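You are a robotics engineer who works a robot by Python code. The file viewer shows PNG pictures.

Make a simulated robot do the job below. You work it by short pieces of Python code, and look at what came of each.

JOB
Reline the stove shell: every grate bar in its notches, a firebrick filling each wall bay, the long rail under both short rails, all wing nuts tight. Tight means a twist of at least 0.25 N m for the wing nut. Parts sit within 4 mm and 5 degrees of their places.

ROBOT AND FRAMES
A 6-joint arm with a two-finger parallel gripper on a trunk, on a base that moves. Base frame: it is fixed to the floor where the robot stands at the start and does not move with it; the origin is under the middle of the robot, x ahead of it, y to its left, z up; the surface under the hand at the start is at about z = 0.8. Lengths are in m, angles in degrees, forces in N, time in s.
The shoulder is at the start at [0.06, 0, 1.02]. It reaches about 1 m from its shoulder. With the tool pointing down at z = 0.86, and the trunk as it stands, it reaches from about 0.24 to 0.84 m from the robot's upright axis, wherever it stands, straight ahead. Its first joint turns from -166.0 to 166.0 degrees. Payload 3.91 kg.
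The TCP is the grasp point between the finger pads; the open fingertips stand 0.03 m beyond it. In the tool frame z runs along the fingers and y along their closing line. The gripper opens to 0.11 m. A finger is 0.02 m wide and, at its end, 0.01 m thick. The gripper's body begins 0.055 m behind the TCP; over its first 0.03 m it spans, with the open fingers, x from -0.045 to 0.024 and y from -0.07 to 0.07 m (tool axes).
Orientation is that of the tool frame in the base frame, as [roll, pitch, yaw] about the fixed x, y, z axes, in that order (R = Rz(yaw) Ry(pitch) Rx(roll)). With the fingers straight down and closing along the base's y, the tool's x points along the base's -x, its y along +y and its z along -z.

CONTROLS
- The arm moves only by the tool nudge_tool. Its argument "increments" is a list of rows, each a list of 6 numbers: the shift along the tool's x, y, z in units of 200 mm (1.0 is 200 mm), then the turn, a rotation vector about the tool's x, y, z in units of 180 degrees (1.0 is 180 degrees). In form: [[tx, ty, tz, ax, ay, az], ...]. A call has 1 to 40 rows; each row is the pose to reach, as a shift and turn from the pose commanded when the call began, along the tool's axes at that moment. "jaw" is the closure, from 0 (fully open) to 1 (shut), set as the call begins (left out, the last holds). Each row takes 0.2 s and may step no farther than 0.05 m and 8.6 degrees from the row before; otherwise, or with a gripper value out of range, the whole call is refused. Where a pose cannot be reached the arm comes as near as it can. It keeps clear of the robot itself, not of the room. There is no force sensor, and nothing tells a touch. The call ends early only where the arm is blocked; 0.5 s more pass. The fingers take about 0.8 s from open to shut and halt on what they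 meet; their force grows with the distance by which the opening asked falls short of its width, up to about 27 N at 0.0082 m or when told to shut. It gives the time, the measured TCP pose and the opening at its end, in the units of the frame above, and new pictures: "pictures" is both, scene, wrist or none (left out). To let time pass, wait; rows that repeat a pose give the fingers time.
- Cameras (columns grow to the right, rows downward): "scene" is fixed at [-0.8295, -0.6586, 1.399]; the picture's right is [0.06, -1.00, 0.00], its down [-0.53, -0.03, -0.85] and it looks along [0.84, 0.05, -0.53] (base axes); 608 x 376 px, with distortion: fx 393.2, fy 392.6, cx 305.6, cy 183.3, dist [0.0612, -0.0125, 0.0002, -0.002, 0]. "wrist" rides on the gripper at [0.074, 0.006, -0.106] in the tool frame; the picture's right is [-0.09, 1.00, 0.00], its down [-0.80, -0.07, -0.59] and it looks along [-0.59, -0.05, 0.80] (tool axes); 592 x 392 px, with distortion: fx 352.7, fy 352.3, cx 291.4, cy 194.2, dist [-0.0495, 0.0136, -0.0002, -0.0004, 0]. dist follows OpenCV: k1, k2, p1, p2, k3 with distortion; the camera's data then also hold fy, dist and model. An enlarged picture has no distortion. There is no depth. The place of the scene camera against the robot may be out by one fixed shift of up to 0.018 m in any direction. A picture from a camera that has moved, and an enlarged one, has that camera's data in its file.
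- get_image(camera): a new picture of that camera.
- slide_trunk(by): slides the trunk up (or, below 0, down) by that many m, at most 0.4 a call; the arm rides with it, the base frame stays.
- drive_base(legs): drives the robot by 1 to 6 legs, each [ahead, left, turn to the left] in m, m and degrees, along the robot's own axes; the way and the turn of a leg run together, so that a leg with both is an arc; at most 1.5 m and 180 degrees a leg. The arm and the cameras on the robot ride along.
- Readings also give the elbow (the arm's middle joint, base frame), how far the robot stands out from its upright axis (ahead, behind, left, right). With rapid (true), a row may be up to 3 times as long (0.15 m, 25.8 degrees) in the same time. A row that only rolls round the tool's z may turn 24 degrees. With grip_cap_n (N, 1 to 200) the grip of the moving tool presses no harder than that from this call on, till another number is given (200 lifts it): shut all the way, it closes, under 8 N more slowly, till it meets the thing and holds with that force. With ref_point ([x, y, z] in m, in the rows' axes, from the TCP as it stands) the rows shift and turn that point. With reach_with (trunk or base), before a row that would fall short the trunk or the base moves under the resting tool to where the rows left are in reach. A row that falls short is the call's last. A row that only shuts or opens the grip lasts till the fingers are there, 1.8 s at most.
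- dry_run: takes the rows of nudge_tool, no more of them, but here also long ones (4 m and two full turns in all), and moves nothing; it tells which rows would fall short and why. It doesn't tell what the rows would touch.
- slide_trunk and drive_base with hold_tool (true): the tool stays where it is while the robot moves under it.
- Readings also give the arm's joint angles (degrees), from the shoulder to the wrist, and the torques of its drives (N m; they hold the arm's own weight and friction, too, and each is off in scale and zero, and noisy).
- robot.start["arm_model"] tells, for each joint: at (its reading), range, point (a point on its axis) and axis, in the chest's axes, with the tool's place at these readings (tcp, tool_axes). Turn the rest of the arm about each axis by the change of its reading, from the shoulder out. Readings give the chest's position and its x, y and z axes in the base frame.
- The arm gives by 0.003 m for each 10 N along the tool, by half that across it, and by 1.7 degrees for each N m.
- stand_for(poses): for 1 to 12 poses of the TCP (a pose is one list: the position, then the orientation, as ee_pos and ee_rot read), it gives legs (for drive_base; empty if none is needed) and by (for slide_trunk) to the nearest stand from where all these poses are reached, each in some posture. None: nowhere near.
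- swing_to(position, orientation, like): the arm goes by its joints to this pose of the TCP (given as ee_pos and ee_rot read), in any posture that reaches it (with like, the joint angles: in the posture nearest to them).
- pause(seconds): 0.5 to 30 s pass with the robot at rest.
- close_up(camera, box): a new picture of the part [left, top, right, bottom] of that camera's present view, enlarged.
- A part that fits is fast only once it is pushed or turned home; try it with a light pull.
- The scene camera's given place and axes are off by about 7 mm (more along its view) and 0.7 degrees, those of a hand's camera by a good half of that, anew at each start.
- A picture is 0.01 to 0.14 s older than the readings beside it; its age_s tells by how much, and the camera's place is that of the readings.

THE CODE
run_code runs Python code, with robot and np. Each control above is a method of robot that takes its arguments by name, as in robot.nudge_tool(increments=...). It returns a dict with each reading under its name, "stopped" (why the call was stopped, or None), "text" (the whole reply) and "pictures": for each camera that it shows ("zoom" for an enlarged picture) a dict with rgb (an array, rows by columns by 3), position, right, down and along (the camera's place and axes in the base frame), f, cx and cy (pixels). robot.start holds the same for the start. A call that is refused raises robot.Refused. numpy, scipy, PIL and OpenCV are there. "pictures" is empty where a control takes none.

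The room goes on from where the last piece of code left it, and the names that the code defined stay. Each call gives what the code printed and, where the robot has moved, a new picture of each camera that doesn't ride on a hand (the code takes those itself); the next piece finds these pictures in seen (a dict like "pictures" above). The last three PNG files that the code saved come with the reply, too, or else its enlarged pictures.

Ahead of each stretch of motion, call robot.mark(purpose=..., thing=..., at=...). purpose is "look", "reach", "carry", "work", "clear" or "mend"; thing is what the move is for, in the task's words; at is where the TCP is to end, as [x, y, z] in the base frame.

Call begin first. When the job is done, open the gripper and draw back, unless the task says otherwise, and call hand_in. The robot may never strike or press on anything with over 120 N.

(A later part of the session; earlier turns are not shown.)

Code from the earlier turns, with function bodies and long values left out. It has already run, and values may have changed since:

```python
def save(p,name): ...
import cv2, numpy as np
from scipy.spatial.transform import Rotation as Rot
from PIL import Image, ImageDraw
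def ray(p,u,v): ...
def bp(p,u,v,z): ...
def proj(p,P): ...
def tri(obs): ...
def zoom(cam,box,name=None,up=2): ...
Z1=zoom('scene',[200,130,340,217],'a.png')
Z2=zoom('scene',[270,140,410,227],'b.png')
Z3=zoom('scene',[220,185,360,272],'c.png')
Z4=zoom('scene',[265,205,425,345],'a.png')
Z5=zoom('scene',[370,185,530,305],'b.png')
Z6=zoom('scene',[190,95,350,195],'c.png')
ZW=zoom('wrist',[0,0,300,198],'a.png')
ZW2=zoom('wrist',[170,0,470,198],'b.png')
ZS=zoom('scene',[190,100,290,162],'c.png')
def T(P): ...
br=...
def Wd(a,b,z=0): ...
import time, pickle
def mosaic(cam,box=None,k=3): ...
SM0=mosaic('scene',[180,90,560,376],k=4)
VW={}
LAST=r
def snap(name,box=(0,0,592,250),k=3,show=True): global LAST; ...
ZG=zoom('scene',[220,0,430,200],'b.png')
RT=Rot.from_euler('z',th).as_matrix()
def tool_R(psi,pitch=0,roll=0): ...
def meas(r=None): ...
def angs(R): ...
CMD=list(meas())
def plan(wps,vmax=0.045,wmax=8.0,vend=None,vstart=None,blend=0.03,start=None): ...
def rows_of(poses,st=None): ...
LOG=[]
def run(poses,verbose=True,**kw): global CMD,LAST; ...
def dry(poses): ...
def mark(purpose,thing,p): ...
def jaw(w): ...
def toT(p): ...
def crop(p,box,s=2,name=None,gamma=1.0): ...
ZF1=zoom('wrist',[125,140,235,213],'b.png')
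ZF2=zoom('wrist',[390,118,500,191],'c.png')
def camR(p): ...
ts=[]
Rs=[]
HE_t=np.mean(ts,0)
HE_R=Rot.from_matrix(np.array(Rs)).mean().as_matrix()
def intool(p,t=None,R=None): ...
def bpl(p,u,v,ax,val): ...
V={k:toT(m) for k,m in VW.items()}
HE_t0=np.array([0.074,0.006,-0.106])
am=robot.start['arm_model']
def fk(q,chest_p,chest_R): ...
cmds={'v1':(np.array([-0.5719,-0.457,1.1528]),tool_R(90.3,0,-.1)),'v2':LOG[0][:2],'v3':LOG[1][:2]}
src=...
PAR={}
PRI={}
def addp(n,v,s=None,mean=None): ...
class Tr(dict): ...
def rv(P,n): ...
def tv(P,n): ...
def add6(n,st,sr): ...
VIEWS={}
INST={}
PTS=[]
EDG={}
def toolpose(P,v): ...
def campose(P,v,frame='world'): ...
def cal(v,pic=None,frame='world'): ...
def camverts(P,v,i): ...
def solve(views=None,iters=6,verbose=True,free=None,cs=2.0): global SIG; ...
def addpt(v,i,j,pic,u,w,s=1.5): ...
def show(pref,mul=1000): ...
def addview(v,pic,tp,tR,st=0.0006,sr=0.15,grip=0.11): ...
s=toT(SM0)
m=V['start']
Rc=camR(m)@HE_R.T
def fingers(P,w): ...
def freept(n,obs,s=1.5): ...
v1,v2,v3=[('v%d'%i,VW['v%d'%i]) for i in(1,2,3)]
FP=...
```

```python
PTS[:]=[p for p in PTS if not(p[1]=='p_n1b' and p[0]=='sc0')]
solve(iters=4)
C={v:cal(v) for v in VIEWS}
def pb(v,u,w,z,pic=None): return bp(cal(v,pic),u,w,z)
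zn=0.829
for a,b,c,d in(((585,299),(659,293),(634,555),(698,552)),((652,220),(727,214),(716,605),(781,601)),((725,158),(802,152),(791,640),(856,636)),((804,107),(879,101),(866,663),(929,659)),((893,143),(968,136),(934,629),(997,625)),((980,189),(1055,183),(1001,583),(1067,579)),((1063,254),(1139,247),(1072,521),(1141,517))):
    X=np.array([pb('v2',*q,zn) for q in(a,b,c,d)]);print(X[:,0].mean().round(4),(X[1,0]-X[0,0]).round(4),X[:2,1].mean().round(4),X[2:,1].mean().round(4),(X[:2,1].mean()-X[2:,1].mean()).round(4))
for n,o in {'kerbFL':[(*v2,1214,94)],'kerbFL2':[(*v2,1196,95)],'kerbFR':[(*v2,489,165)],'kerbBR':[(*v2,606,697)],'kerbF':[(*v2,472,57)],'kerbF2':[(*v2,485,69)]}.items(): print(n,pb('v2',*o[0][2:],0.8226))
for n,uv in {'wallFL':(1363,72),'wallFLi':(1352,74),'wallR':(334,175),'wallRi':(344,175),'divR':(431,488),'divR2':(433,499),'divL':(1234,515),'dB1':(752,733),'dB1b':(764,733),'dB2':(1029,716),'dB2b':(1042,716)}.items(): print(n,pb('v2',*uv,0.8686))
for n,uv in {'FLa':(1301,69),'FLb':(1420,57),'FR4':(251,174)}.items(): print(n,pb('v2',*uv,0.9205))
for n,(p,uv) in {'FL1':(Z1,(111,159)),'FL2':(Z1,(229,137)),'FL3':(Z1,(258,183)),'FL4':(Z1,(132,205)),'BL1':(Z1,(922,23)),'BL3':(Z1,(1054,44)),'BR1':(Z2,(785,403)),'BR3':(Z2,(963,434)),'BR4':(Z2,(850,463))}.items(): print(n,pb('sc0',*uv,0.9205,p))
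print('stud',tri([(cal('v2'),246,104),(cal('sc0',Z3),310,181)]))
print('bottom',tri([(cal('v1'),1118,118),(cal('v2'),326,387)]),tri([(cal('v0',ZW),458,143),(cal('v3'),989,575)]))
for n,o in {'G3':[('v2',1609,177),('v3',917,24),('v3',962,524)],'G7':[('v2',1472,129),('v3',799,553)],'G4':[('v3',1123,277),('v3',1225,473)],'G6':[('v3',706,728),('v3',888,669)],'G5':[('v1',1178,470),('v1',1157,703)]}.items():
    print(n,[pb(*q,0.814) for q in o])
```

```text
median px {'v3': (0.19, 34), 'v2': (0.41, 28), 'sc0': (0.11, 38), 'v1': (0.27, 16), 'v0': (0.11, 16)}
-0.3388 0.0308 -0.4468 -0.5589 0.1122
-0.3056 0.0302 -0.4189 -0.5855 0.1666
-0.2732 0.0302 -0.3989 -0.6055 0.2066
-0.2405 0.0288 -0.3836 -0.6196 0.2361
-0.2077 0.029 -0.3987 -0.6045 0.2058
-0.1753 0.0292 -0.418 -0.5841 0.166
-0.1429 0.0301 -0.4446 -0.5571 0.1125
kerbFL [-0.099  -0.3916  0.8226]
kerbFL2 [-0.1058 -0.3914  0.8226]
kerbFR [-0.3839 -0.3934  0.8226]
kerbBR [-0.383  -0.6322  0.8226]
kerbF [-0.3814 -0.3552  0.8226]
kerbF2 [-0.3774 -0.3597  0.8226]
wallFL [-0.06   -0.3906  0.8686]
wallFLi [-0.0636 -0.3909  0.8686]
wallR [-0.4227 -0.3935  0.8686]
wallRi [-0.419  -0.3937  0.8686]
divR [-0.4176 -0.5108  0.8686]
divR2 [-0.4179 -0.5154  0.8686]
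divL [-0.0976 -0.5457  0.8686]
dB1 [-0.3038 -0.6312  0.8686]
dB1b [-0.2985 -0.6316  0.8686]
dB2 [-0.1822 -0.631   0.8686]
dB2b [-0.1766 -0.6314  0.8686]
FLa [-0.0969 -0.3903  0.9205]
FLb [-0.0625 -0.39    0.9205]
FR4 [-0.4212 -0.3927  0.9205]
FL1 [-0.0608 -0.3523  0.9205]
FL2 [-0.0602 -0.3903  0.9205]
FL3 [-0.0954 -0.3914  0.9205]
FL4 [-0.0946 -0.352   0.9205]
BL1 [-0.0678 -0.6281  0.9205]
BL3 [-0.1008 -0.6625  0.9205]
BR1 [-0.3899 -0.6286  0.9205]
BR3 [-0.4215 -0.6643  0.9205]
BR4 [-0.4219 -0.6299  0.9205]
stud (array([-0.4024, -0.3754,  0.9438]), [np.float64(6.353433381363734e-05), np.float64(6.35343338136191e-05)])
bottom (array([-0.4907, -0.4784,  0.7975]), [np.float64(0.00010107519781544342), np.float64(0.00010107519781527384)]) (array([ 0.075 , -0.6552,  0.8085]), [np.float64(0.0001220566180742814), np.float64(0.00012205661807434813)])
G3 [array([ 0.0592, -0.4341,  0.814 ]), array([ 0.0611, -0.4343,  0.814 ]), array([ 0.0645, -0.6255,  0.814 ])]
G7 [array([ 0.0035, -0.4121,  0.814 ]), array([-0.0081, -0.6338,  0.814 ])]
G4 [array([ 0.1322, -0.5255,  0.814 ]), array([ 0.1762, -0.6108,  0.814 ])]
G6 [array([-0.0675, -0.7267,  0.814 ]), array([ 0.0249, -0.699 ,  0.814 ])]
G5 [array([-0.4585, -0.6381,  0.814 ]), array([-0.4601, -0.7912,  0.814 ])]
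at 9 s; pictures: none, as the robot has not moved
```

```python
src2='''
BE=[(i,i^b) for i in range(8) for b in(1,2,4) if not i&b]
def box(x0,x1,y0,y1,z0,z1):
    x0,x1=sorted((x0,x1));y0,y1=sorted((y0,y1))
    return np.array([[x,y,z] for x in(x0,x1) for y in(y0,y1) for z in(z0,z1)])
def tabR(P): return Rot.from_rotvec([P['tab.rx'],P['tab.ry'],0]).as_matrix()
TAB0=np.array([-0.24,-0.55,0])
def place(P,n,X):
    c,s=np.cos(P[n+'.yaw']),np.sin(P[n+'.yaw'])
    Y=X@np.array([[c,s,0],[-s,c,0],[0,0,1]])+np.array([P[n+'.x'],P[n+'.y'],0])
    return (Y-TAB0)@tabR(P).T+TAB0+np.array([0,0,P['tab.z']])
def boxinst(n,fn,frame='world',fit=None,**kw):
    INST[n]=dict(fn=fn,frame=frame,**kw);X=fn(PAR) if not kw.get('perview') else fn(PAR,dict(grip=0.11))
    nb=len(X)//8;INST[n]['nb']=nb
    INST[n]['edges']=[(8*k+i,8*k+j) for k in range(nb) for i,j in BE if fit is None or fit(k,i,j)]
def occluded(C0,Q,boxes,eps=0.0004):
    """C0 camera, Q points, boxes (n,8,3), all in one frame"""
    D=Q-C0;L=np.linalg.norm(D,axis=1);D=D/L[:,None];occ=np.zeros(len(Q),bool)
    for B in boxes:
        A=np.stack([B[4]-B[0],B[2]-B[0],B[1]-B[0]]);l=np.linalg.norm(A,axis=1);A=A/l[:,None]
        o=A@(C0-B[0]);d=D@A.T;d[np.abs(d)<1e-9]=1e-9
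        t0=(eps*0.1-o)/d;t1=(l-eps*0.1-o)/d
        tn=np.minimum(t0,t1).max(1);tf=np.maximum(t0,t1).min(1)
        occ|=(tn<tf)&(tn>0)&(tn<L-eps*2)
    return occ
def gmask(pic,kind):
    im=pic['rgb'].astype(int);bad=(im.sum(2)==0)
    if kind=='wrist':
        bad|=(im[...,1]>im[...,0]*1.2+4)&(im[...,1]>im[...,2]*1.05)
        h,w=bad.shape;x=(np.arange(w)-pic['cx'])/pic['f'];y=(np.arange(h)-pic['cy'])/pic['f']
        bad|=y[:,None]>0.140-0.052*x[None]
    bad[:3]=bad[-3:]=True;bad[:,:3]=bad[:,-3:]=True
    bad=cv2.morphologyEx(bad.astype(np.uint8),cv2.MORPH_OPEN,np.ones((3,3)))
    return cv2.dilate(bad,np.ones((9,9)))>0
def samples(v,step=7):
    w=VIEWS[v];pic=w['pic'];f=pic['f'];c=np.array([pic['cx'],pic['cy']])
    if 'mask' not in w: w['mask']=gmask(pic,w['kind'])
    CV={i:camverts(PAR,v,i) for i in w['inst']}
    boxes=[CV[i][8*k:8*k+8] for i in w['inst'] for k in range(INST[i].get('nb',0))]
    out={}
    for i in w['inst']:
        X=CV[i];S=[]
        for a,b in INST[i]['edges']:
            if min(X[a,2],X[b,2])<0.02: continue
            pa=X[a,:2]/X[a,2]*f+c;pb_=X[b,:2]/X[b,2]*f+c;L=np.linalg.norm(pb_-pa)
            if INST[i].get('poly'): t=np.array([.5])
            else:
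                if L<10: continue
                n=int(min(max(1,(L-8)/step),60));m=min(5/L,.3);t=m+(np.arange(n)+.5)/n*(1-2*m)
            nn=np.array([-(pb_-pa)[1],(pb_-pa)[0]])/max(L,1e-6)
            S+=[[a,b,tt,nn[0],nn[1]] for tt in t]
        if not S: continue
        S=np.array(S);Q=X[S[:,0].astype(int)]*(1-S[:,2:3])+X[S[:,1].astype(int)]*S[:,2:3]
        uv=Q[:,:2]/Q[:,2:3]*f+c;h,wd=w['mask'].shape
        ok=(uv[:,0]>0)&(uv[:,0]<wd-1)&(uv[:,1]>0)&(uv[:,1]<h-1)
        ok[ok]=~w['mask'][uv[ok,1].astype(int),uv[ok,0].astype(int)]
        if ok.any(): ok[ok]=~occluded(np.zeros(3),Q[ok],boxes,INST[i].get('eps',0.0004))
        out[i]=(S[ok],uv[ok],Q[ok,2])
    return out
def findedges(v,rad=5,only=None,sig=2.5,thr=0.018):
    w=VIEWS[v];pic=w['pic'];f=pic['f'];c=np.array([pic['cx'],pic['cy']])
    if 'lg' not in w: w['lg']=cv2.GaussianBlur(np.log(pic['rgb'].astype(np.float32)+20),(0,0),0.8)
    for i,(S,uv,z) in samples(v).items():
        if only is not None and i not in only: continue
        if not len(S): EDG[(v,i)]=np.zeros((0,9));continue
        o=np.arange(-rad-1,rad+1.01,.5);n=S[:,3:5];tg=np.stack([n[:,1],-n[:,0]],1);pr=0
        tl=(-1,0,1) if INST[i].get('poly') else (-3,-1.5,0,1.5,3)
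        for k in tl:
            G=(uv[:,None]+o[None,:,None]*n[:,None]+k*tg[:,None]).astype(np.float32)
            pr=pr+cv2.remap(w['lg'],G[...,0],G[...,1],cv2.INTER_LINEAR)/len(tl)
        g=np.sqrt(((pr[:,2:]-pr[:,:-2])**2).mean(2));oo=o[1:-1]
        pk=np.zeros_like(g,bool);pk[:,1:-1]=(g[:,1:-1]>g[:,:-2])&(g[:,1:-1]>=g[:,2:])&(g[:,1:-1]>thr)
        sc=np.where(pk,np.sqrt(g)*np.exp(-.5*(oo/(rad*.6))**2),0);j=sc.argmax(1);r=np.arange(len(j));ok=sc[r,j]>0;j=np.clip(j,1,len(oo)-2)
        a,b,cc=g[r,j-1],g[r,j],g[r,j+1];d=oo[j]+.5*np.clip(.5*(a-cc)/(a-2*b+cc-1e-9),-1,1)
        q=(uv+d[:,None]*n-c)/f;sg=np.sqrt(sig**2+(0.0006*f/z)**2)
        EDG[(v,i)]=np.column_stack([S,q,sg/f,sg/np.maximum(0.8,0.0003*f/z)])[ok]
def overlay(v,name,bx=None,s=1,gamma=0.7):
    pic=VIEWS[v]['pic'];bx=bx or (0,0,pic['rgb'].shape[1],pic['rgb'].shape[0]);q=crop(pic,bx,s,gamma=gamma);im=q['rgb'].copy()
    for i,(S,uv,z) in samples(v,step=5).items():
        for u in (uv-np.array(bx[:2])+.5)*s-.5: cv2.circle(im,(int(u[0]*16),int(u[1]*16)),16,(255,0,0),-1,cv2.LINE_AA,4)
    Image.fromarray(im).save(name);return q
def refine(views,rads=(8,5,3,3),only=None,**kw):
    for n,rad in enumerate(rads):
        for v in views: findedges(v,rad,only)
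        solve(iters=2,verbose=(n==len(rads)-1),**kw)
'''
open('ba2.py','w').write(src2);exec(src2)
addp('tab.z',0.7975,.01);addp('tab.rx',0,.005);addp('tab.ry',0,.005)
for k,v in dict(x=-0.2408,y=-0.510,yaw=np.radians(.35),px0=.145,px1=.1795,py0=.1185,py1=.156,pyb0=.1185,pyb1=.155,hp=.123,hw=.071,wx0=.1775,wx1=.1815,wy0=.154,wy1=.158,hk=.025,kx0=.1385,kx1=.1425,ky0=.117,ky1=.121,fy0=.150,fy1=.154,hf=.004,
  dR=-.002,dL=-.039,dB1=-.061,dB2=.061,td=.0025,pitch=.0326,nx=0,ny=.0085,L0=.052,L1=.079,L2=.099,L3=.114,nw=.0105,nt=.004,nd=.012,hs=.0215,hn=.0315).items(): addp('sh.'+k,v,.01)
def shell_local(P):
    g=lambda k:P['sh.'+k];B=[]
    for s in(-1,1):
        B+=[box(s*g('px0'),s*g('px1'),g('py0'),g('py1'),0,g('hp')),box(s*g('px0'),s*g('px1'),-g('pyb0'),-g('pyb1'),0,g('hp')),
            box(s*g('wx0'),s*g('wx1'),g('py1'),-g('wy1'),0,g('hw')),box(s*g('kx0'),s*g('kx1'),g('py0'),-g('ky0'),g('hf'),g('hk'))]
        d=g('dL' if s>0 else 'dR');B.append(box(s*g('kx1'),s*g('wx0'),d-g('td'),d+g('td'),g('hf'),g('hw')))
        d=g('dB2' if s>0 else 'dB1');B.append(box(d-g('td'),d+g('td'),-g('ky1'),-g('wy0'),g('hf'),g('hw')))
    B+=[box(-g('wx1'),g('wx1'),-g('wy0'),-g('wy1'),0,g('hw')),box(-g('kx1'),g('kx1'),-g('ky0'),-g('ky1'),g('hf'),g('hk')),box(-g('px0'),g('px0'),g('fy0'),g('fy1'),0,g('hk')),box(-g('wx0'),g('wx0'),-g('wy0'),g('fy1'),0,g('hf'))]
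    return np.vstack(B)
def notch_local(P):
    g=lambda k:P['sh.'+k];B=[]
    for i in range(-3,4):
        x=g('nx')+i*g('pitch');L=g('L%d'%(3-abs(i)));w=g('nw');t=g('nt');y=g('ny')
        for s in(-1,1):
            B+=[box(x-w-t,x+w+t,y+s*(L-g('nd')),y+s*(L+t),g('hf'),g('hs')),box(x-w-t,x+w+t,y+s*L,y+s*(L+t),g('hs'),g('hn')),box(x-w-t,x-w,y+s*(L-g('nd')),y+s*L,g('hs'),g('hn')),box(x+w,x+w+t,y+s*(L-g('nd')),y+s*L,g('hs'),g('hn'))]
    return np.vstack(B)
top=lambda k,i,j:(i&1) or (j&1)
boxinst('shell',lambda P:place(P,'sh',shell_local(P)),fit=lambda k,i,j:top(k,i,j) and k!=15)
boxinst('notch',lambda P:place(P,'sh',notch_local(P)),fit=top)
addp('bar.w',.017,.003);addp('bar.h',.016,.003);addp('br.t',.029,.003);addp('br.h',.11,.005)
def addbar(n,A,B):
    A=np.array(A[:2]);B=np.array(B[:2]);addp(n+'.x',(A+B)[0]/2,.02);addp(n+'.y',(A+B)[1]/2,.02);addp(n+'.yaw',np.arctan2(*(B-A)[::-1]),.2);addp(n+'.L',np.linalg.norm(B-A),.02)
    boxinst(n,lambda P:place(P,n,box(-P[n+'.L']/2,P[n+'.L']/2,-P['bar.w']/2,P['bar.w']/2,0,P['bar.h'])))
def addbrick(n,Q):
    Q=np.array(Q)[:,:2];e1=(Q[1]-Q[0]+Q[2]-Q[3])/2;e2=(Q[2]-Q[1]+Q[3]-Q[0])/2;e=e1 if np.linalg.norm(e1)>np.linalg.norm(e2) else e2
    addp(n+'.x',Q[:,0].mean(),.02);addp(n+'.y',Q[:,1].mean(),.02);addp(n+'.yaw',np.arctan2(e[1],e[0]),.2);addp(n+'.L',np.linalg.norm(e),.02)
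    boxinst(n,lambda P:place(P,n,box(-P[n+'.L']/2,P[n+'.L']/2,-P['br.t']/2,P['br.t']/2,0,P['br.h'])))
for k,(p,c) in br.items(): addbrick(k,[pb('sc0',*q,0.9075,p) for q in c])
zz=.8135
addbar('G1',pb('sc0',243,386,zz,Z4),pb('sc0',386,700,zz,Z4));addbar('G2',pb('sc0',104,406,zz,Z6),pb('sc0',142,402,zz,Z1))
addbar('G3',(0.0605,-0.4343),(0.0645,-0.6255));addbar('G7',(0.0035,-0.4121),(-0.0081,-0.6338));addbar('G4',(0.131,-0.5235),(0.1762,-0.6108));addbar('G6',(-0.0675,-0.7267),(0.0249,-0.699));addbar('G5',(-0.4585,-0.6381),(-0.4601,-0.7912))
ALL=['shell','notch']+['B%d'%i for i in range(1,8)]+['G%d'%i for i in range(1,8)]
for v in VIEWS: VIEWS[v]['inst']=list(ALL)
t0=time.time();refine(list(VIEWS),(8,6,4,3,3));print(time.time()-t0)
for p in('he','sc','tab','sh','bar','br','G','B','v'):show(p)
overlay('v2','a.png');overlay('v3','b.png');overlay('sc0','c.png');
```

```text
median px {'v3': (0.42, 1641), 'v2': (0.38, 2179), 'sc0': (0.32, 2431), 'v1': (0.48, 1344), 'v0': (0.63, 282)}
12.31915831565857
he.x=10.21(0.72) he.rx=0.29(0.10) he.y=-1.94(0.37) he.ry=-0.14(0.20) he.z=-11.14(0.99) he.rz=-0.05(0.08) he.f=-1.96(1.72)
sc.x=-14.25(2.23) sc.rx=0.19(0.19) sc.y=1.32(1.66) sc.ry=-0.21(0.09) sc.z=14.42(2.01) sc.rz=0.26(0.08) sc.f=0.10(2.22)
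tab.z=798.58(1.34) tab.rx=-0.21(0.19) tab.ry=0.04(0.09)
sh.x=-241.27(0.54) sh.y=-509.73(2.87) sh.yaw=0.39(0.08) sh.px0=144.57(0.30) sh.px1=179.45(0.30) sh.py0=118.29(2.68) sh.py1=156.95(2.69) sh.pyb0=120.47(2.70) sh.pyb1=154.16(2.71) sh.hp=122.80(0.44) sh.hw=70.22(0.28) sh.wx0=178.38(0.27) sh.wx1=182.19(0.27) sh.wy0=156.28(2.69) sh.wy1=156.27(2.69) sh.hk=24.30(0.29) sh.kx0=138.42(0.22) sh.kx1=143.39(0.23) sh.ky0=116.37(2.68) sh.ky1=121.43(2.68) sh.fy0=151.06(2.69) sh.fy1=154.70(2.70) sh.hf=4.00(10.00) sh.dR=-1.68(2.68) sh.dL=-39.80(2.68) sh.dB1=-61.57(0.20) sh.dB2=61.28(0.25) sh.td=2.92(0.09) sh.pitch=32.96(0.06) sh.nx=-0.03(0.09) sh.ny=8.25(2.68) sh.L0=51.27(0.13) sh.L1=78.78(0.16) sh.L2=98.70(0.19) sh.L3=113.67(0.23) sh.nw=10.04(0.08) sh.nt=4.48(0.09) sh.nd=12.37(0.11) sh.hs=21.79(0.34) sh.hn=31.18(0.30)
bar.w=16.83(0.10) bar.h=17.59(0.26)
br.t=29.19(0.14) br.h=112.16(0.31)
G1.x=-557.09(0.87) G1.y=-388.17(1.23) G1.yaw=179.05(0.15) G1.L=151.03(1.02) G2.x=64.61(3.16) G2.y=-352.56(1.17) G2.yaw=-179.73(0.37) G2.L=191.31(5.95) G3.x=62.75(0.67) G3.y=-529.37(1.19) G3.yaw=-88.86(0.13) G3.L=191.21(0.73) G7.x=-2.42(0.62) G7.y=-523.01(1.22) G7.yaw=-93.23(0.12) G7.L=222.29(0.97) G4.x=153.47(0.80) G4.y=-567.38(1.23) G4.yaw=-62.78(0.23) G4.L=97.90(0.56) G6.x=-20.73(0.82) G6.y=-711.60(1.30) G6.yaw=18.08(0.44) G6.L=96.23(0.93) G5.x=-460.40(0.75) G5.y=-712.60(1.52) G5.yaw=-89.76(0.32) G5.L=152.70(1.39)
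B1.x=-502.22(0.69) B1.y=-553.02(1.25) B1.yaw=-88.23(0.15) B1.L=151.12(0.46) B2.x=-609.32(0.76) B2.y=-482.52(1.28) B2.yaw=-83.90(0.31) B2.L=74.97(0.31) B3.x=-613.60(0.81) B3.y=-632.34(1.37) B3.yaw=-102.73(0.22) B3.L=112.53(0.42) B4.x=-525.09(0.91) B4.y=-821.52(1.51) B4.yaw=-116.25(0.55) B4.L=113.13(0.66) B5.x=-620.78(0.99) B5.y=-812.63(1.61) B5.yaw=-65.68(0.35) B5.L=74.73(1.27) B6.x=156.30(0.84) B6.y=-457.67(1.18) B6.yaw=-128.22(0.64) B6.L=74.22(0.76) B7.x=135.56(0.89) B7.y=-694.60(1.32) B7.yaw=161.96(0.28) B7.L=116.80(0.91)
v1.x=0.25(0.56) v1.rx=-0.02(0.10) v1.y=0.14(0.53) v1.ry=-0.07(0.09) v1.z=-0.15(0.54) v1.rz=-0.04(0.08) v2.x=-0.44(0.41) v2.rx=-0.19(0.10) v2.y=-0.48(0.43) v2.ry=0.05(0.09) v2.z=0.31(0.41) v2.rz=0.12(0.07) v3.x=0.37(0.52) v3.rx=0.22(0.10) v3.y=0.55(0.50) v3.ry=0.02(0.09) v3.z=-0.09(0.49) v3.rz=-0.13(0.07) v0.x=-0.88(1.11) v0.rx=0.03(0.17) v0.y=-1.45(1.01) v0.ry=-0.02(0.19) v0.z=-0.52(0.84) v0.rz=0.06(0.12)
at 9 s; pictures: a.png, b.png, c.png
```

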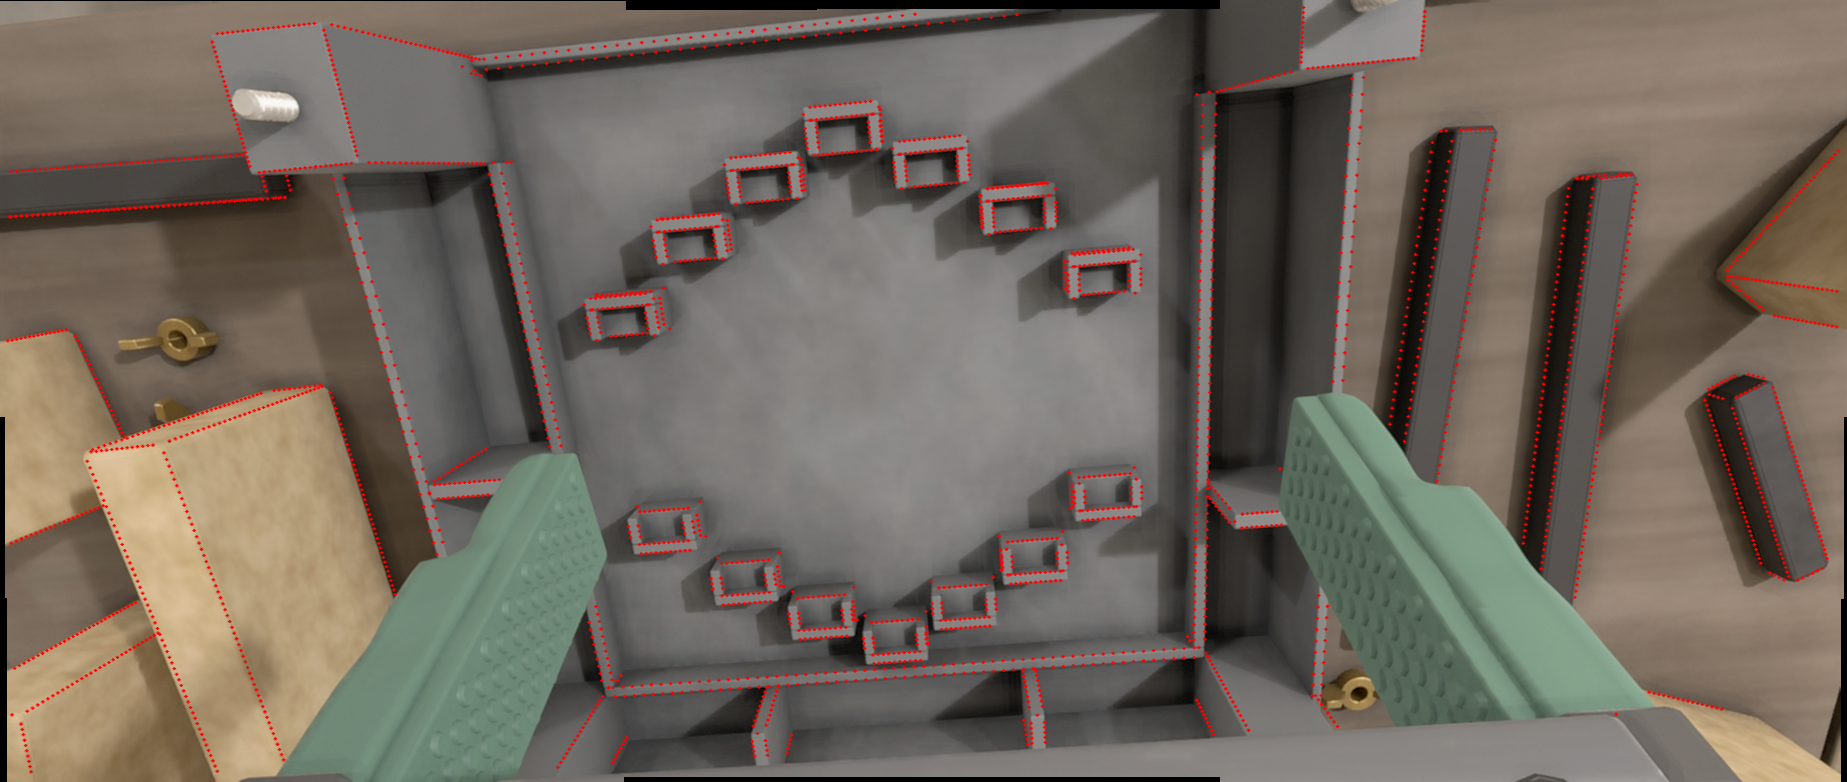

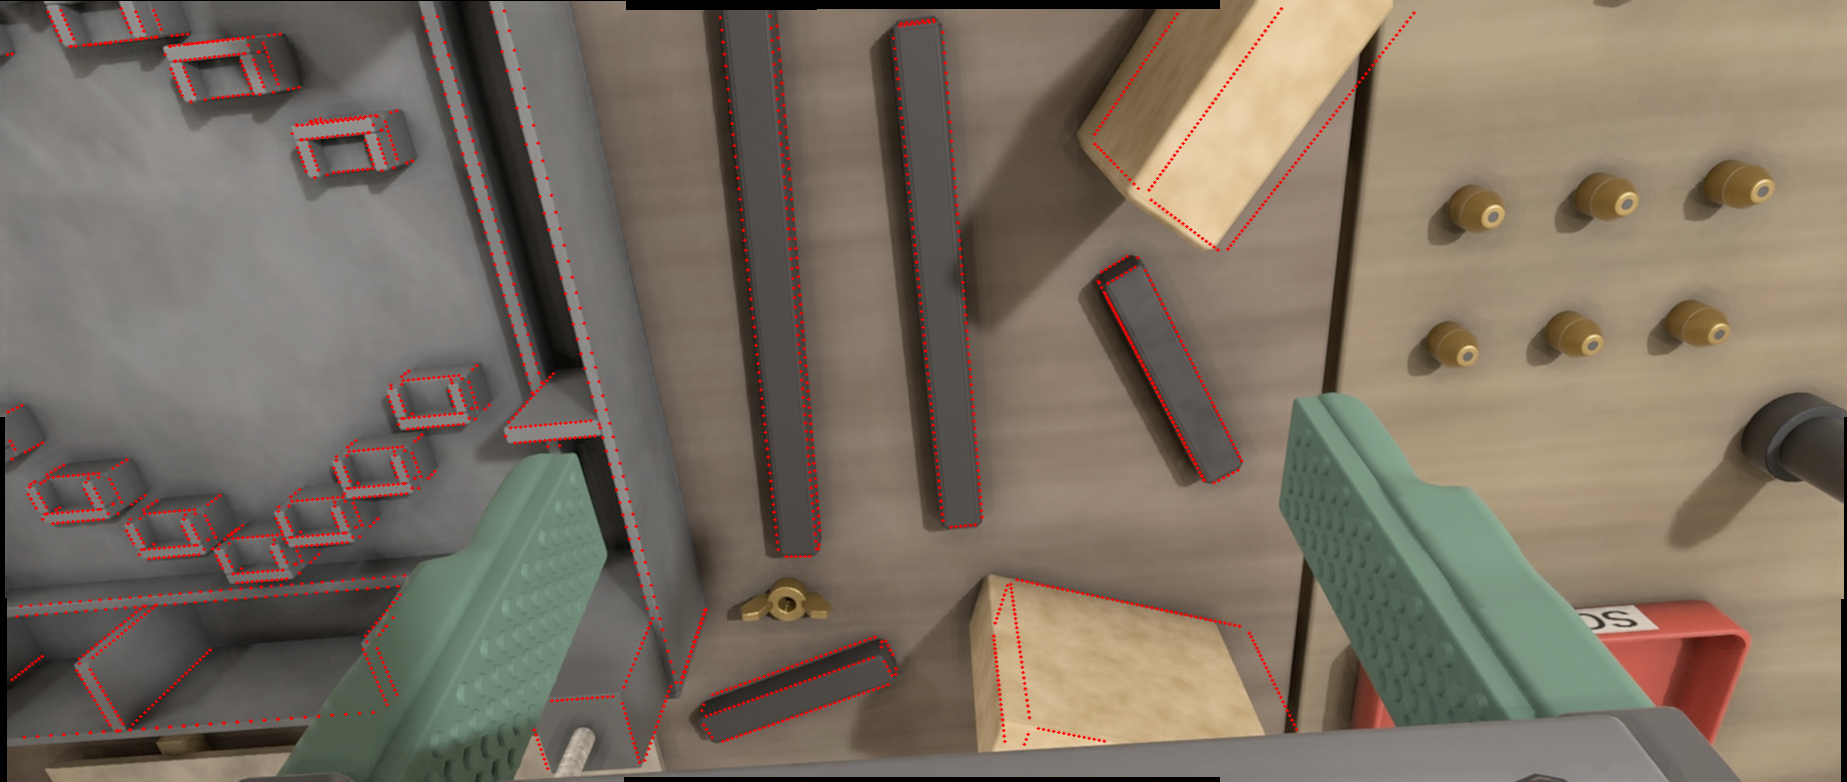

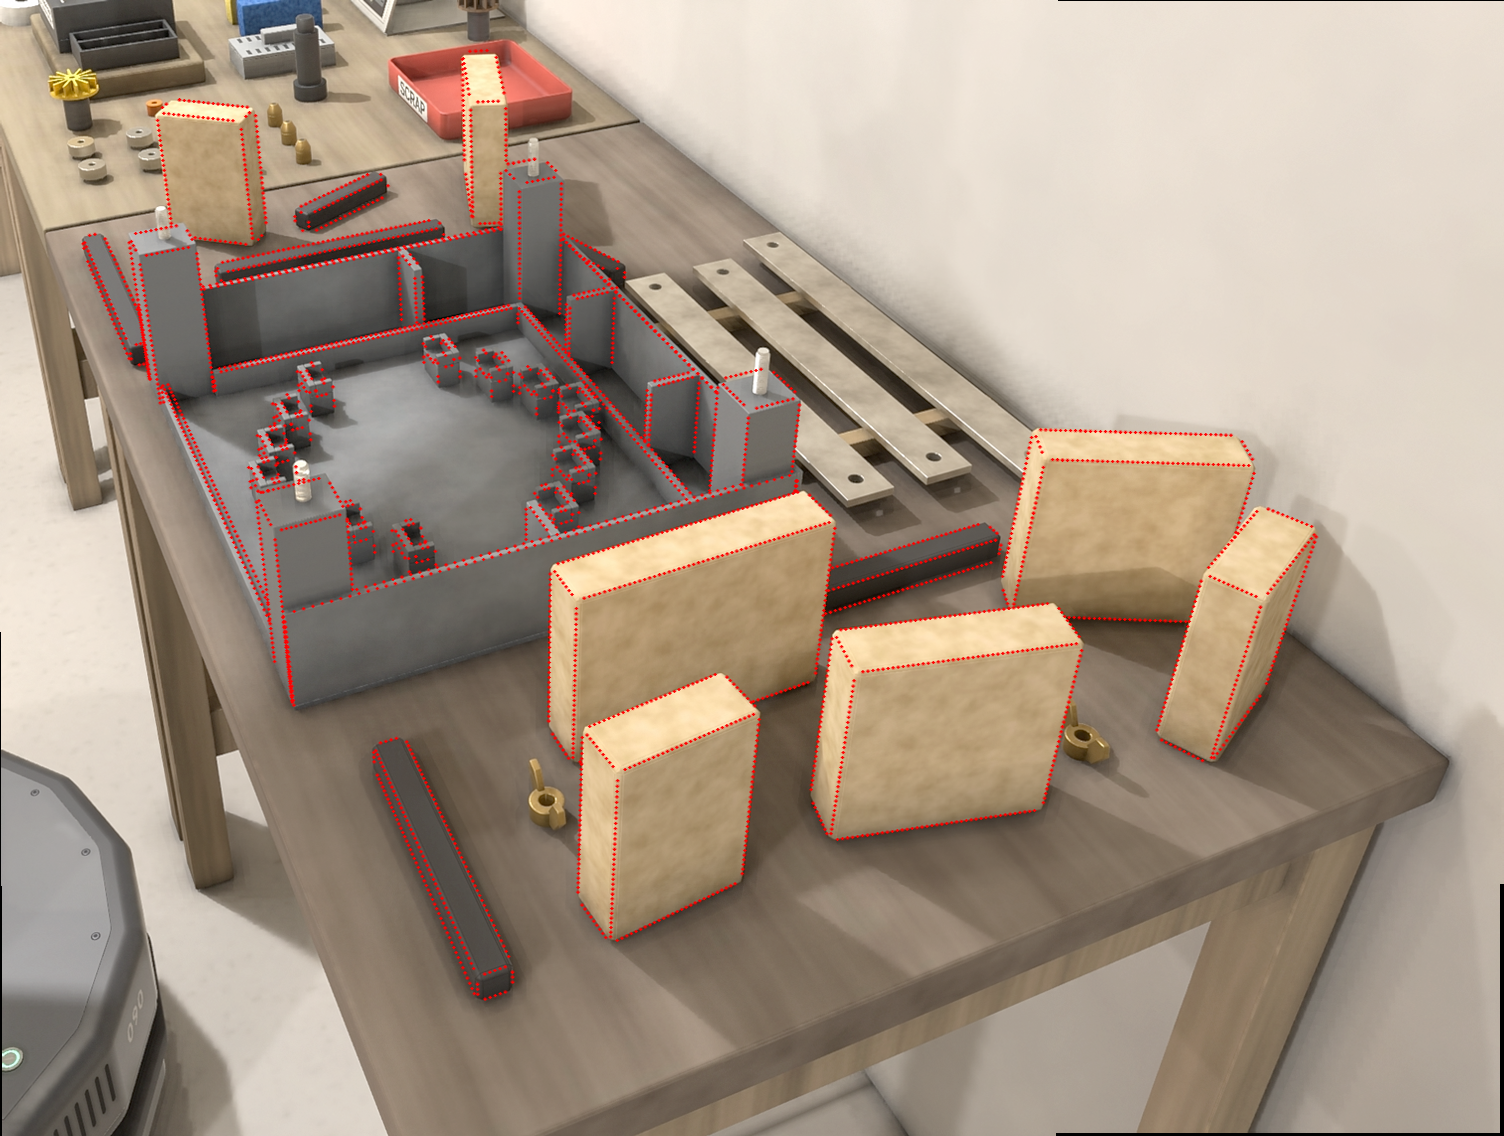

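```python
zb=PAR['tab.z']+0.112
X1=pb('v3',1130,197,zb);X2=pb('v3',1213,250,zb);X3=pb('v3',1394,8,zb);print(X1,X2,X3)
addbrick('B6',[X1,X2,X3,X3+X1-X2])
addbrick('B7',[pb('v0',*q,zb,ZW) for q in((179,265),(283,234),(500,607),(417,628))])
refine(list(VIEWS),(8,5,3,3));show('B');show('G');show('he')
# gripper outline
def gboxes(w):
    B=[box(-.025,.025,-.057,.057,-.105,-.058),box(-.045,-.025,-.03,.03,-.105,-.07),box(-.038,.038,-.038,.038,-.145,-.105),box(-.048,.048,-.048,.048,-.26,-.145),box(.066,.112,-.02,.028,-.15,-.102)]
    for s in(-1,1):
        B+=[box(-.01,.01,s*w/2,s*(w/2+.010),.003,.03),box(-.01,.01,s*w/2,s*(w/2+.015),-.045,.003),box(-.015,.015,s*(w/2-.002),s*(w/2+.016),-.07,-.045)]
    return B
def drawboxes(pic,boxes,name,col=(255,0,0)):
    im=pic['rgb'].copy()
    for B in boxes:
        uv=proj(pic,B)
        for i,j in BE: cv2.line(im,tuple((uv[i]*16).astype(int).tolist()),tuple((uv[j]*16).astype(int).tolist()),col,1,cv2.LINE_AA,4)
    Image.fromarray(im).save(name)
p,R=toolpose(PAR,'v1')
drawboxes(crop(cal('sc0',ZG),(300,0,900,756),1.5),[B@R.T+p for B in gboxes(.11)],'a.png')
t=cal('v3',frame='tool')
for uv in((1615,715),(1655,707),(1680,708),(1745,780),(1668,780),(275,776),(243,778)): print(uv,bpl(t,*uv,2,-.055),bpl(t,*uv,0,.024))
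t=cal('v3',VW['v3']['raw'],frame='tool');save(crop(VW['v3']['raw'],(0,100,592,392),2.5),'b.png')
print('table back edge',[pb('sc0',*q,PAR['tab.z']) for q in((640,121),(780,232),(1300,644),(1448,761))])
print('wall foot',[pb('v1',*q,0) for q in((38,423),(665,370))])
overlay('v1','c.png');
```

```text
[ 0.1178 -0.4775  0.9106] [ 0.1418 -0.494   0.9106] [ 0.1844 -0.437   0.9106]
median px {'v3': (0.37, 1757), 'v2': (0.36, 2246), 'sc0': (0.34, 2437), 'v1': (0.34, 1366), 'v0': (0.34, 481)}
B1.x=-502.87(0.67) B1.y=-553.41(1.21) B1.yaw=-88.62(0.12) B1.L=150.74(0.44) B2.x=-609.86(0.75) B2.y=-483.09(1.24) B2.yaw=-84.59(0.28) B2.L=74.48(0.32) B3.x=-614.34(0.79) B3.y=-632.95(1.32) B3.yaw=-102.97(0.20) B3.L=112.15(0.41) B4.x=-526.49(0.87) B4.y=-821.52(1.44) B4.yaw=-116.89(0.41) B4.L=112.66(0.58) B5.x=-622.22(0.95) B5.y=-812.92(1.53) B5.yaw=-64.32(0.33) B5.L=75.46(1.10) B6.x=150.77(0.73) B6.y=-456.68(1.12) B6.yaw=53.38(0.28) B6.L=73.37(0.41) B7.x=122.63(0.78) B7.y=-690.87(1.24) B7.yaw=-18.30(0.19) B7.L=111.75(0.40)
G1.x=-557.45(0.84) G1.y=-389.00(1.20) G1.yaw=179.07(0.16) G1.L=153.12(0.96) G2.x=63.96(2.66) G2.y=-352.62(1.16) G2.yaw=-179.76(0.42) G2.L=194.00(5.03) G3.x=63.17(0.66) G3.y=-529.92(1.14) G3.yaw=-88.85(0.12) G3.L=191.14(0.64) G7.x=-2.28(0.61) G7.y=-523.75(1.19) G7.yaw=-93.26(0.12) G7.L=222.80(0.97) G4.x=154.16(0.78) G4.y=-567.88(1.18) G4.yaw=-62.88(0.20) G4.L=98.28(0.54) G6.x=-20.95(0.83) G6.y=-712.82(1.25) G6.yaw=18.39(0.36) G6.L=98.34(1.05) G5.x=-460.07(0.74) G5.y=-714.13(1.44) G5.yaw=-89.85(0.33) G5.L=153.42(1.26)
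he.x=10.62(0.68) he.rx=0.27(0.10) he.y=-2.00(0.36) he.ry=-0.25(0.19) he.z=-11.15(0.98) he.rz=-0.07(0.08) he.f=-0.63(1.59)
(1615, 715) [ 0.0232  0.0545 -0.055 ] [ 0.024   0.0538 -0.0558]
(1655, 707) [ 0.0238  0.0574 -0.055 ] [ 0.024   0.0572 -0.0552]
(1680, 708) [ 0.0235  0.0594 -0.055 ] [ 0.024   0.0589 -0.0555]
(1745, 780) [ 0.0148  0.0675 -0.055 ] [ 0.024   0.0591 -0.0632]
(1668, 780) [ 0.0153  0.0612 -0.055 ] [ 0.024   0.054  -0.0628]
(275, 776) [ 0.0253 -0.0545 -0.055 ] [ 0.024  -0.0558 -0.0536]
(243, 778) [ 0.0253 -0.0573 -0.055 ] [ 0.024  -0.0586 -0.0536]
table back edge [array([ 0.2225, -0.8955,  0.7998]), array([-0.0367, -0.8972,  0.7998]), array([-0.5992, -0.9012,  0.7998]), array([-0.6977, -0.902 ,  0.7998])]
wall foot [array([-1.7757, -0.9207,  0.    ]), array([-0.9283, -0.9134,  0.    ])]
at 9 s; pictures: a.png, b.png, c.png
```

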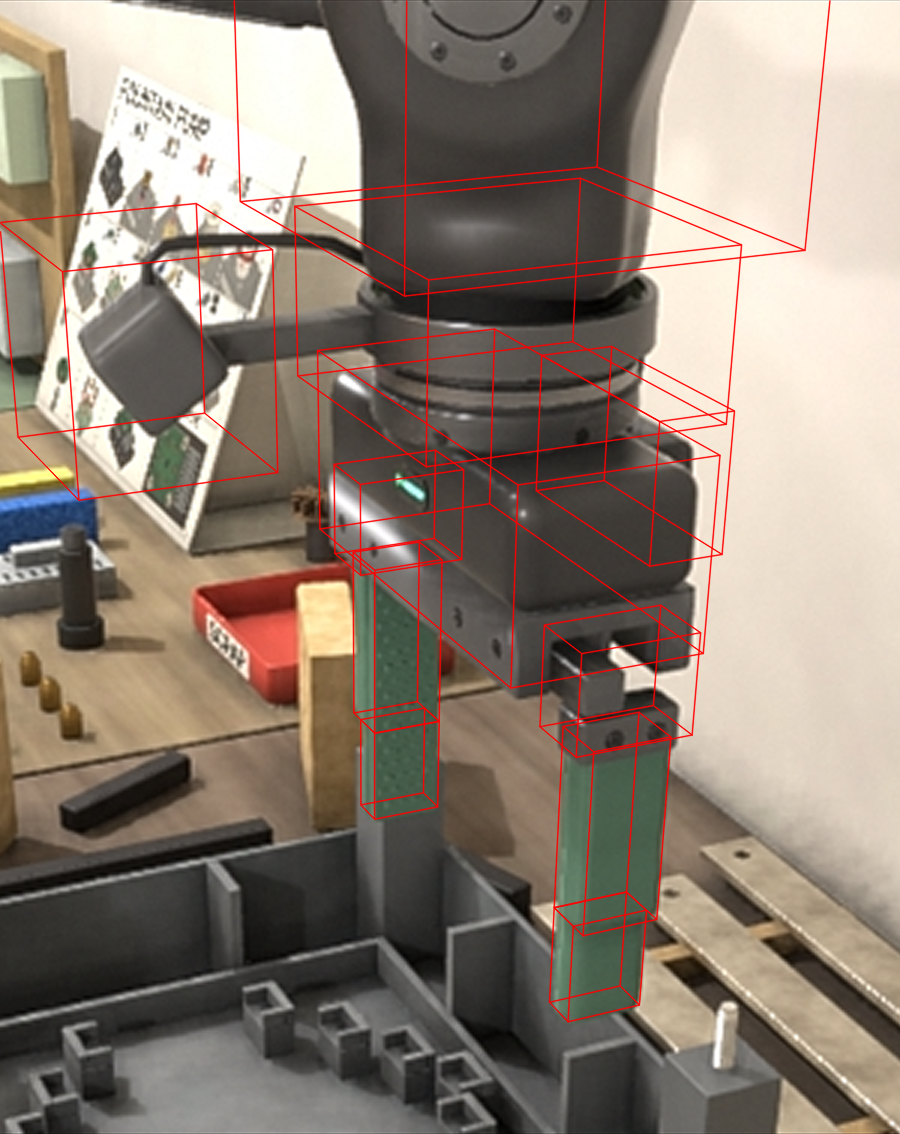

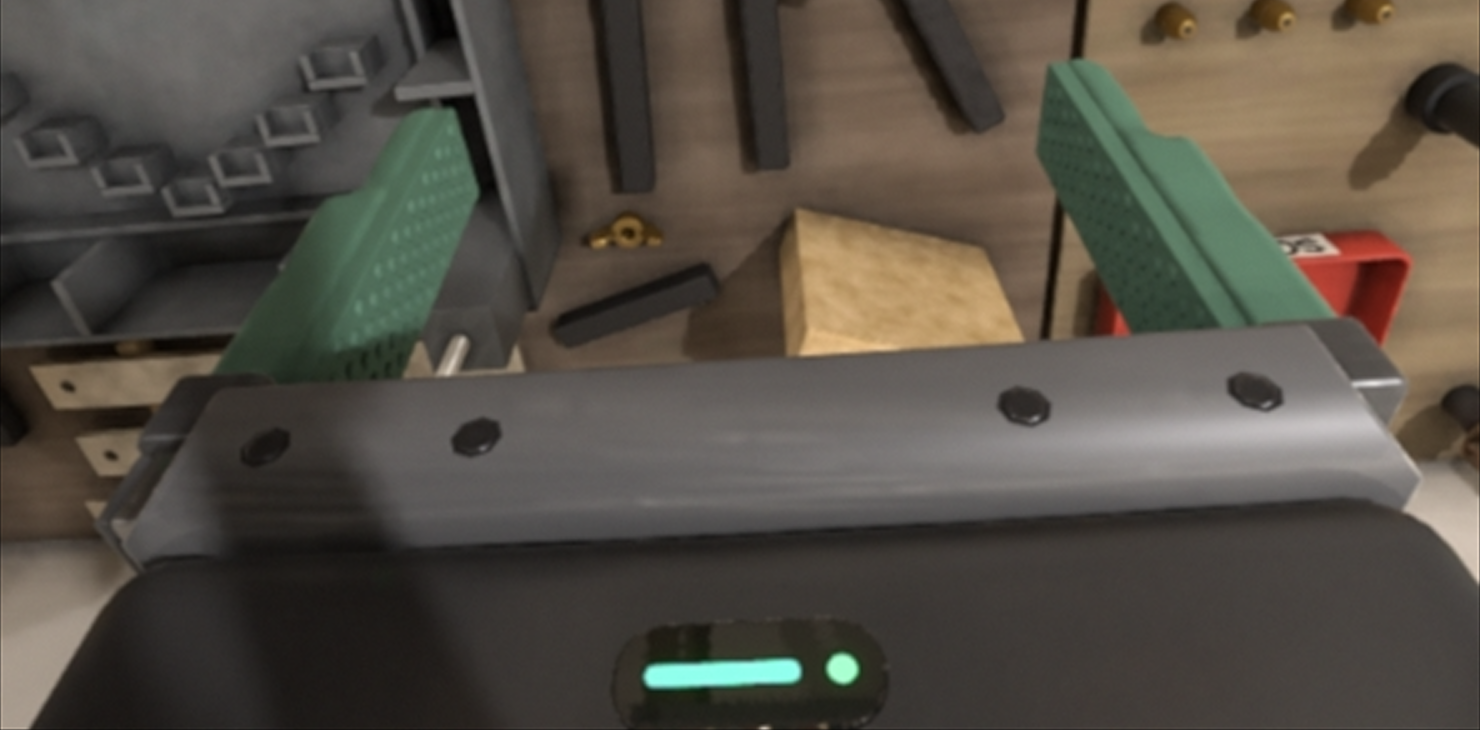

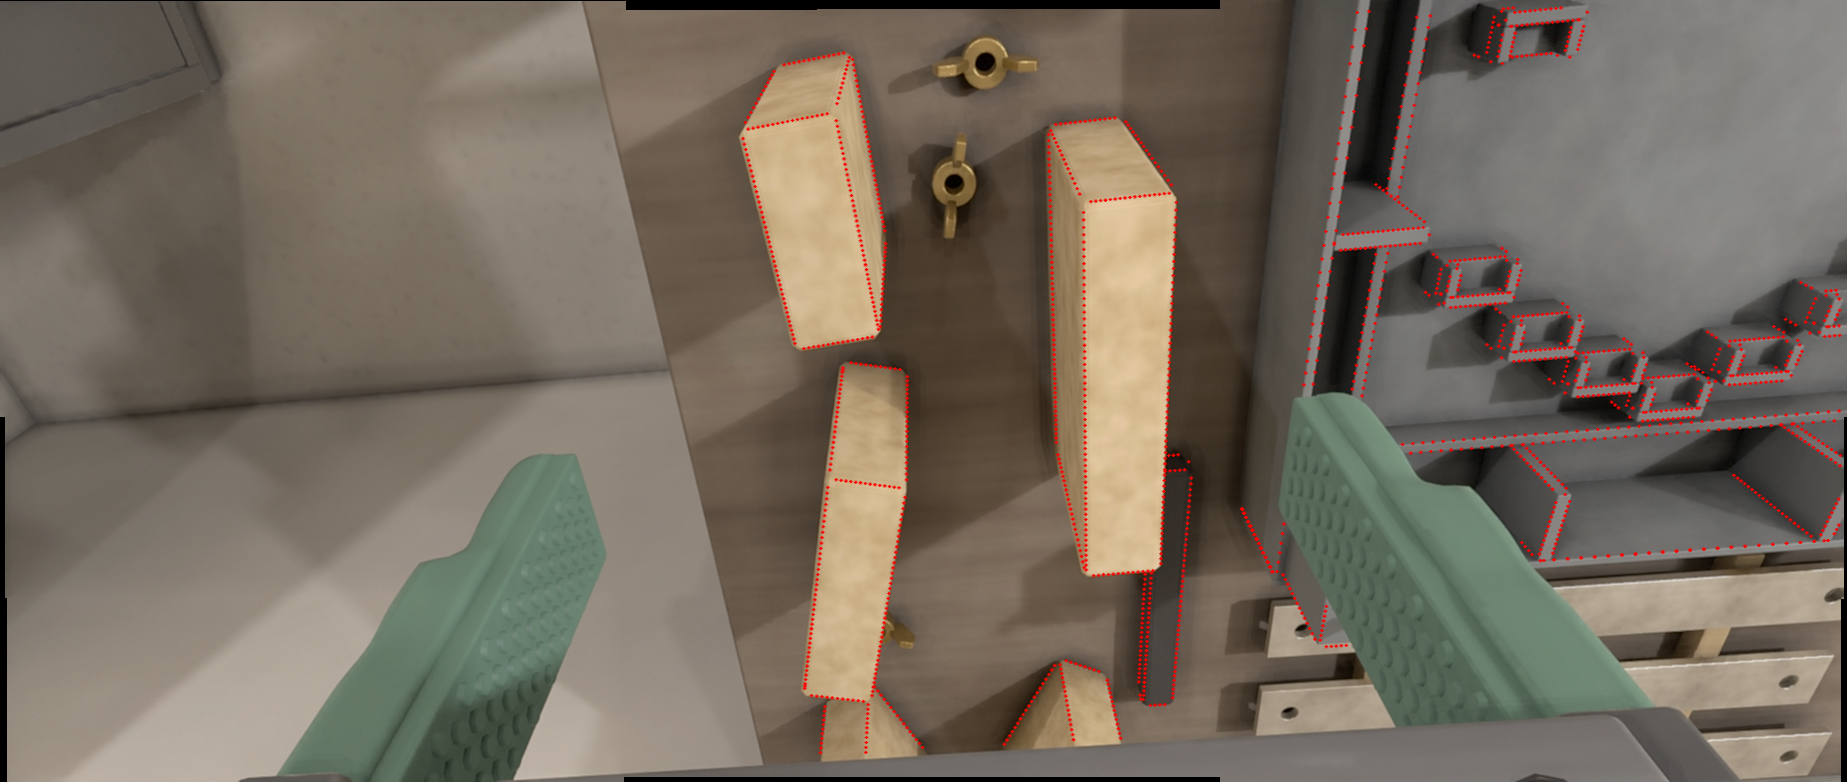

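```python
PRI['bar.w']=(0.0175,.001)
NOW=list(ALL)
def gboxes(w):
    B=[box(-.025,.025,-.056,.056,-.105,-.055),box(-.045,-.025,-.04,.04,-.105,-.055),box(-.036,.036,-.036,.036,-.145,-.105),box(-.046,.046,-.046,.046,-.26,-.145),box(.066,.112,-.02,.028,-.15,-.102)]
    for s in(-1,1):
        B+=[box(-.01,.01,s*w/2,s*(w/2+.010),.004,.03),box(-.01,.01,s*w/2,s*(w/2+.014),-.045,.004),box(-.012,.012,s*(w/2-.002),s*(w/2+.015),-.07,-.045)]
    return B
GN=['body','back','flange','wrist','camera','tip-','fing-','car-','tip+','fing+','car+']
def surf(B,h=0.004):
    A=np.stack([B[4]-B[0],B[2]-B[0],B[1]-B[0]]);n=[max(2,int(np.linalg.norm(a)/h)+1) for a in A]
    G=np.stack(np.meshgrid(*[np.linspace(0,1,k) for k in n],indexing='ij'),-1).reshape(-1,3)
    G=G[((G==0)|(G==1)).any(1)];return B[0]+G@A
def sdf(X,B):
    A=np.stack([B[4]-B[0],B[2]-B[0],B[1]-B[0]]);l=np.linalg.norm(A,axis=1);A=A/np.maximum(l,1e-9)[:,None]
    q=np.abs((X-B.mean(0))@A.T)-l/2;return np.linalg.norm(np.maximum(q,0),axis=1)+np.minimum(q.max(1),0)
EXTRA={'wall':box(-1,1,-1.2,-0.900,0,2),'table':box(-0.7,1,-.9,-.32,.7,.7986)}
def world_boxes(skip=()):
    W=[]
    for n in NOW:
        if n in skip or INST[n]['frame']!='world' or not INST[n].get('nb'): continue
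        X=INST[n]['fn'](PAR);W+=[(n+'#%d'%k,X[8*k:8*k+8]) for k in range(INST[n]['nb'])]
    for sx in(-1,1):
        for y in(.1375,-.1375): W.append(('stud',place(PAR,'sh',box(sx*.162-.004,sx*.162+.004,y-.004,y+.004,.12,.158))))
    return W+[(k,b) for k,b in EXTRA.items() if k not in skip]
def clear(poses,w,skip=(),held=None,n=4,lim=0.02):
    gb=gboxes(w)+([held] if held is not None else []);S=[surf(B) for B in gb];nm=GN+['held'];W=world_boxes(skip);best={}
    for ip,(p,R) in enumerate(poses):
        for s,g,B0 in zip(S,nm,gb):
            X=s@R.T+p;c=X.mean(0);rad=np.linalg.norm(B0[7]-B0[0])/2
            for k,B in W:
                if sdf(c[None],B)[0]-rad>lim: continue
                d=sdf(X,B).min();key=(g,k.split('#')[0])
                if d<lim and d<best.get(key,(9,))[0]: best[key]=(d,ip)
    print('clear:',[(k,round(d*1000,1),i) for k,(d,i) in sorted(best.items(),key=lambda x:x[1][0])[:n+4]])
def dense(poses,k=3):
    out=[];pr=CMD
    for p,R in poses:
        rvv=Rot.from_matrix(pr[1].T@R).as_rotvec()
        out+=[(pr[0]+(p-pr[0])*t,pr[1]@Rot.from_rotvec(rvv*t).as_matrix()) for t in np.arange(1,k+1)/k];pr=(p,R)
    return out
def look(name,rads=(8,5,3,3),k=3,box_=(0,0,592,250),ov=True):
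    m=snap(name,box=box_,k=k,show=False);addview(name,m,CMD[0].copy(),CMD[1].copy(),grip=LAST['grip_width']);VIEWS[name]['inst']=list(NOW)
    for rad in rads:
        findedges(name,rad);solve(views=[name],iters=2,verbose=False,free=lambda n:n.startswith(name+'.') or n.startswith('H'))
    findedges(name,3);solve(iters=2,verbose=False);findedges(name,3);solve(iters=1,verbose=False)
    show(name+'.')
    if ov: overlay(name,'w_%s.png'%name)
def objpose(n):
    return place(PAR,n,np.zeros((1,3)))[0],np.degrees(PAR[n+'.yaw'])
p,y=objpose('G3');g=p+[0,0,0.034];R=tool_R(y+180)
ps=plan([(g+[0,0,0.085],R)]);clear(ps+[(g,R)],0.04,skip=('G3',))
mark('reach','grate bar',g)
run(ps,jaw=jaw(0.04))
look('v4');show('he');show('tab');show('G3');show('bar')
```

```text
clear: [(('tip-', 'table'), np.float64(5.1), 7), (('tip+', 'table'), np.float64(5.1), 7)]
t 10.7 pos [ 0.0632 -0.529   0.9182] ang [91.4  0.2  0.1] err mm [ 0.   0.9 -0.5] erot [0.2  0.1  0.25] grip 0.0406 
  q [-46.3, 39.4, 0.0, 88.3, 0.1, 52.5, 45.3] tau [0.66, -20.81, -0.01, -5.42, -0.76, -0.08, -0.01] trunk [-0.435, 0.105]
v4.x=-0.13(0.43) v4.rx=0.12(0.09) v4.y=-0.12(0.48) v4.ry=0.05(0.09) v4.z=0.09(0.44) v4.rz=0.05(0.07)
he.x=10.41(0.58) he.rx=0.28(0.09) he.y=-1.98(0.32) he.ry=-0.15(0.15) he.z=-11.30(0.97) he.rz=-0.07(0.08) he.f=0.20(1.35)
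tab.z=799.28(1.13) tab.rx=-0.21(0.14) tab.ry=0.00(0.07)
G3.x=63.26(0.48) G3.y=-529.82(0.82) G3.yaw=-88.87(0.10) G3.L=191.33(0.55)
bar.w=16.45(0.07) bar.h=15.37(0.21)
at 11 s; pictures: scene, w_v4.png
```

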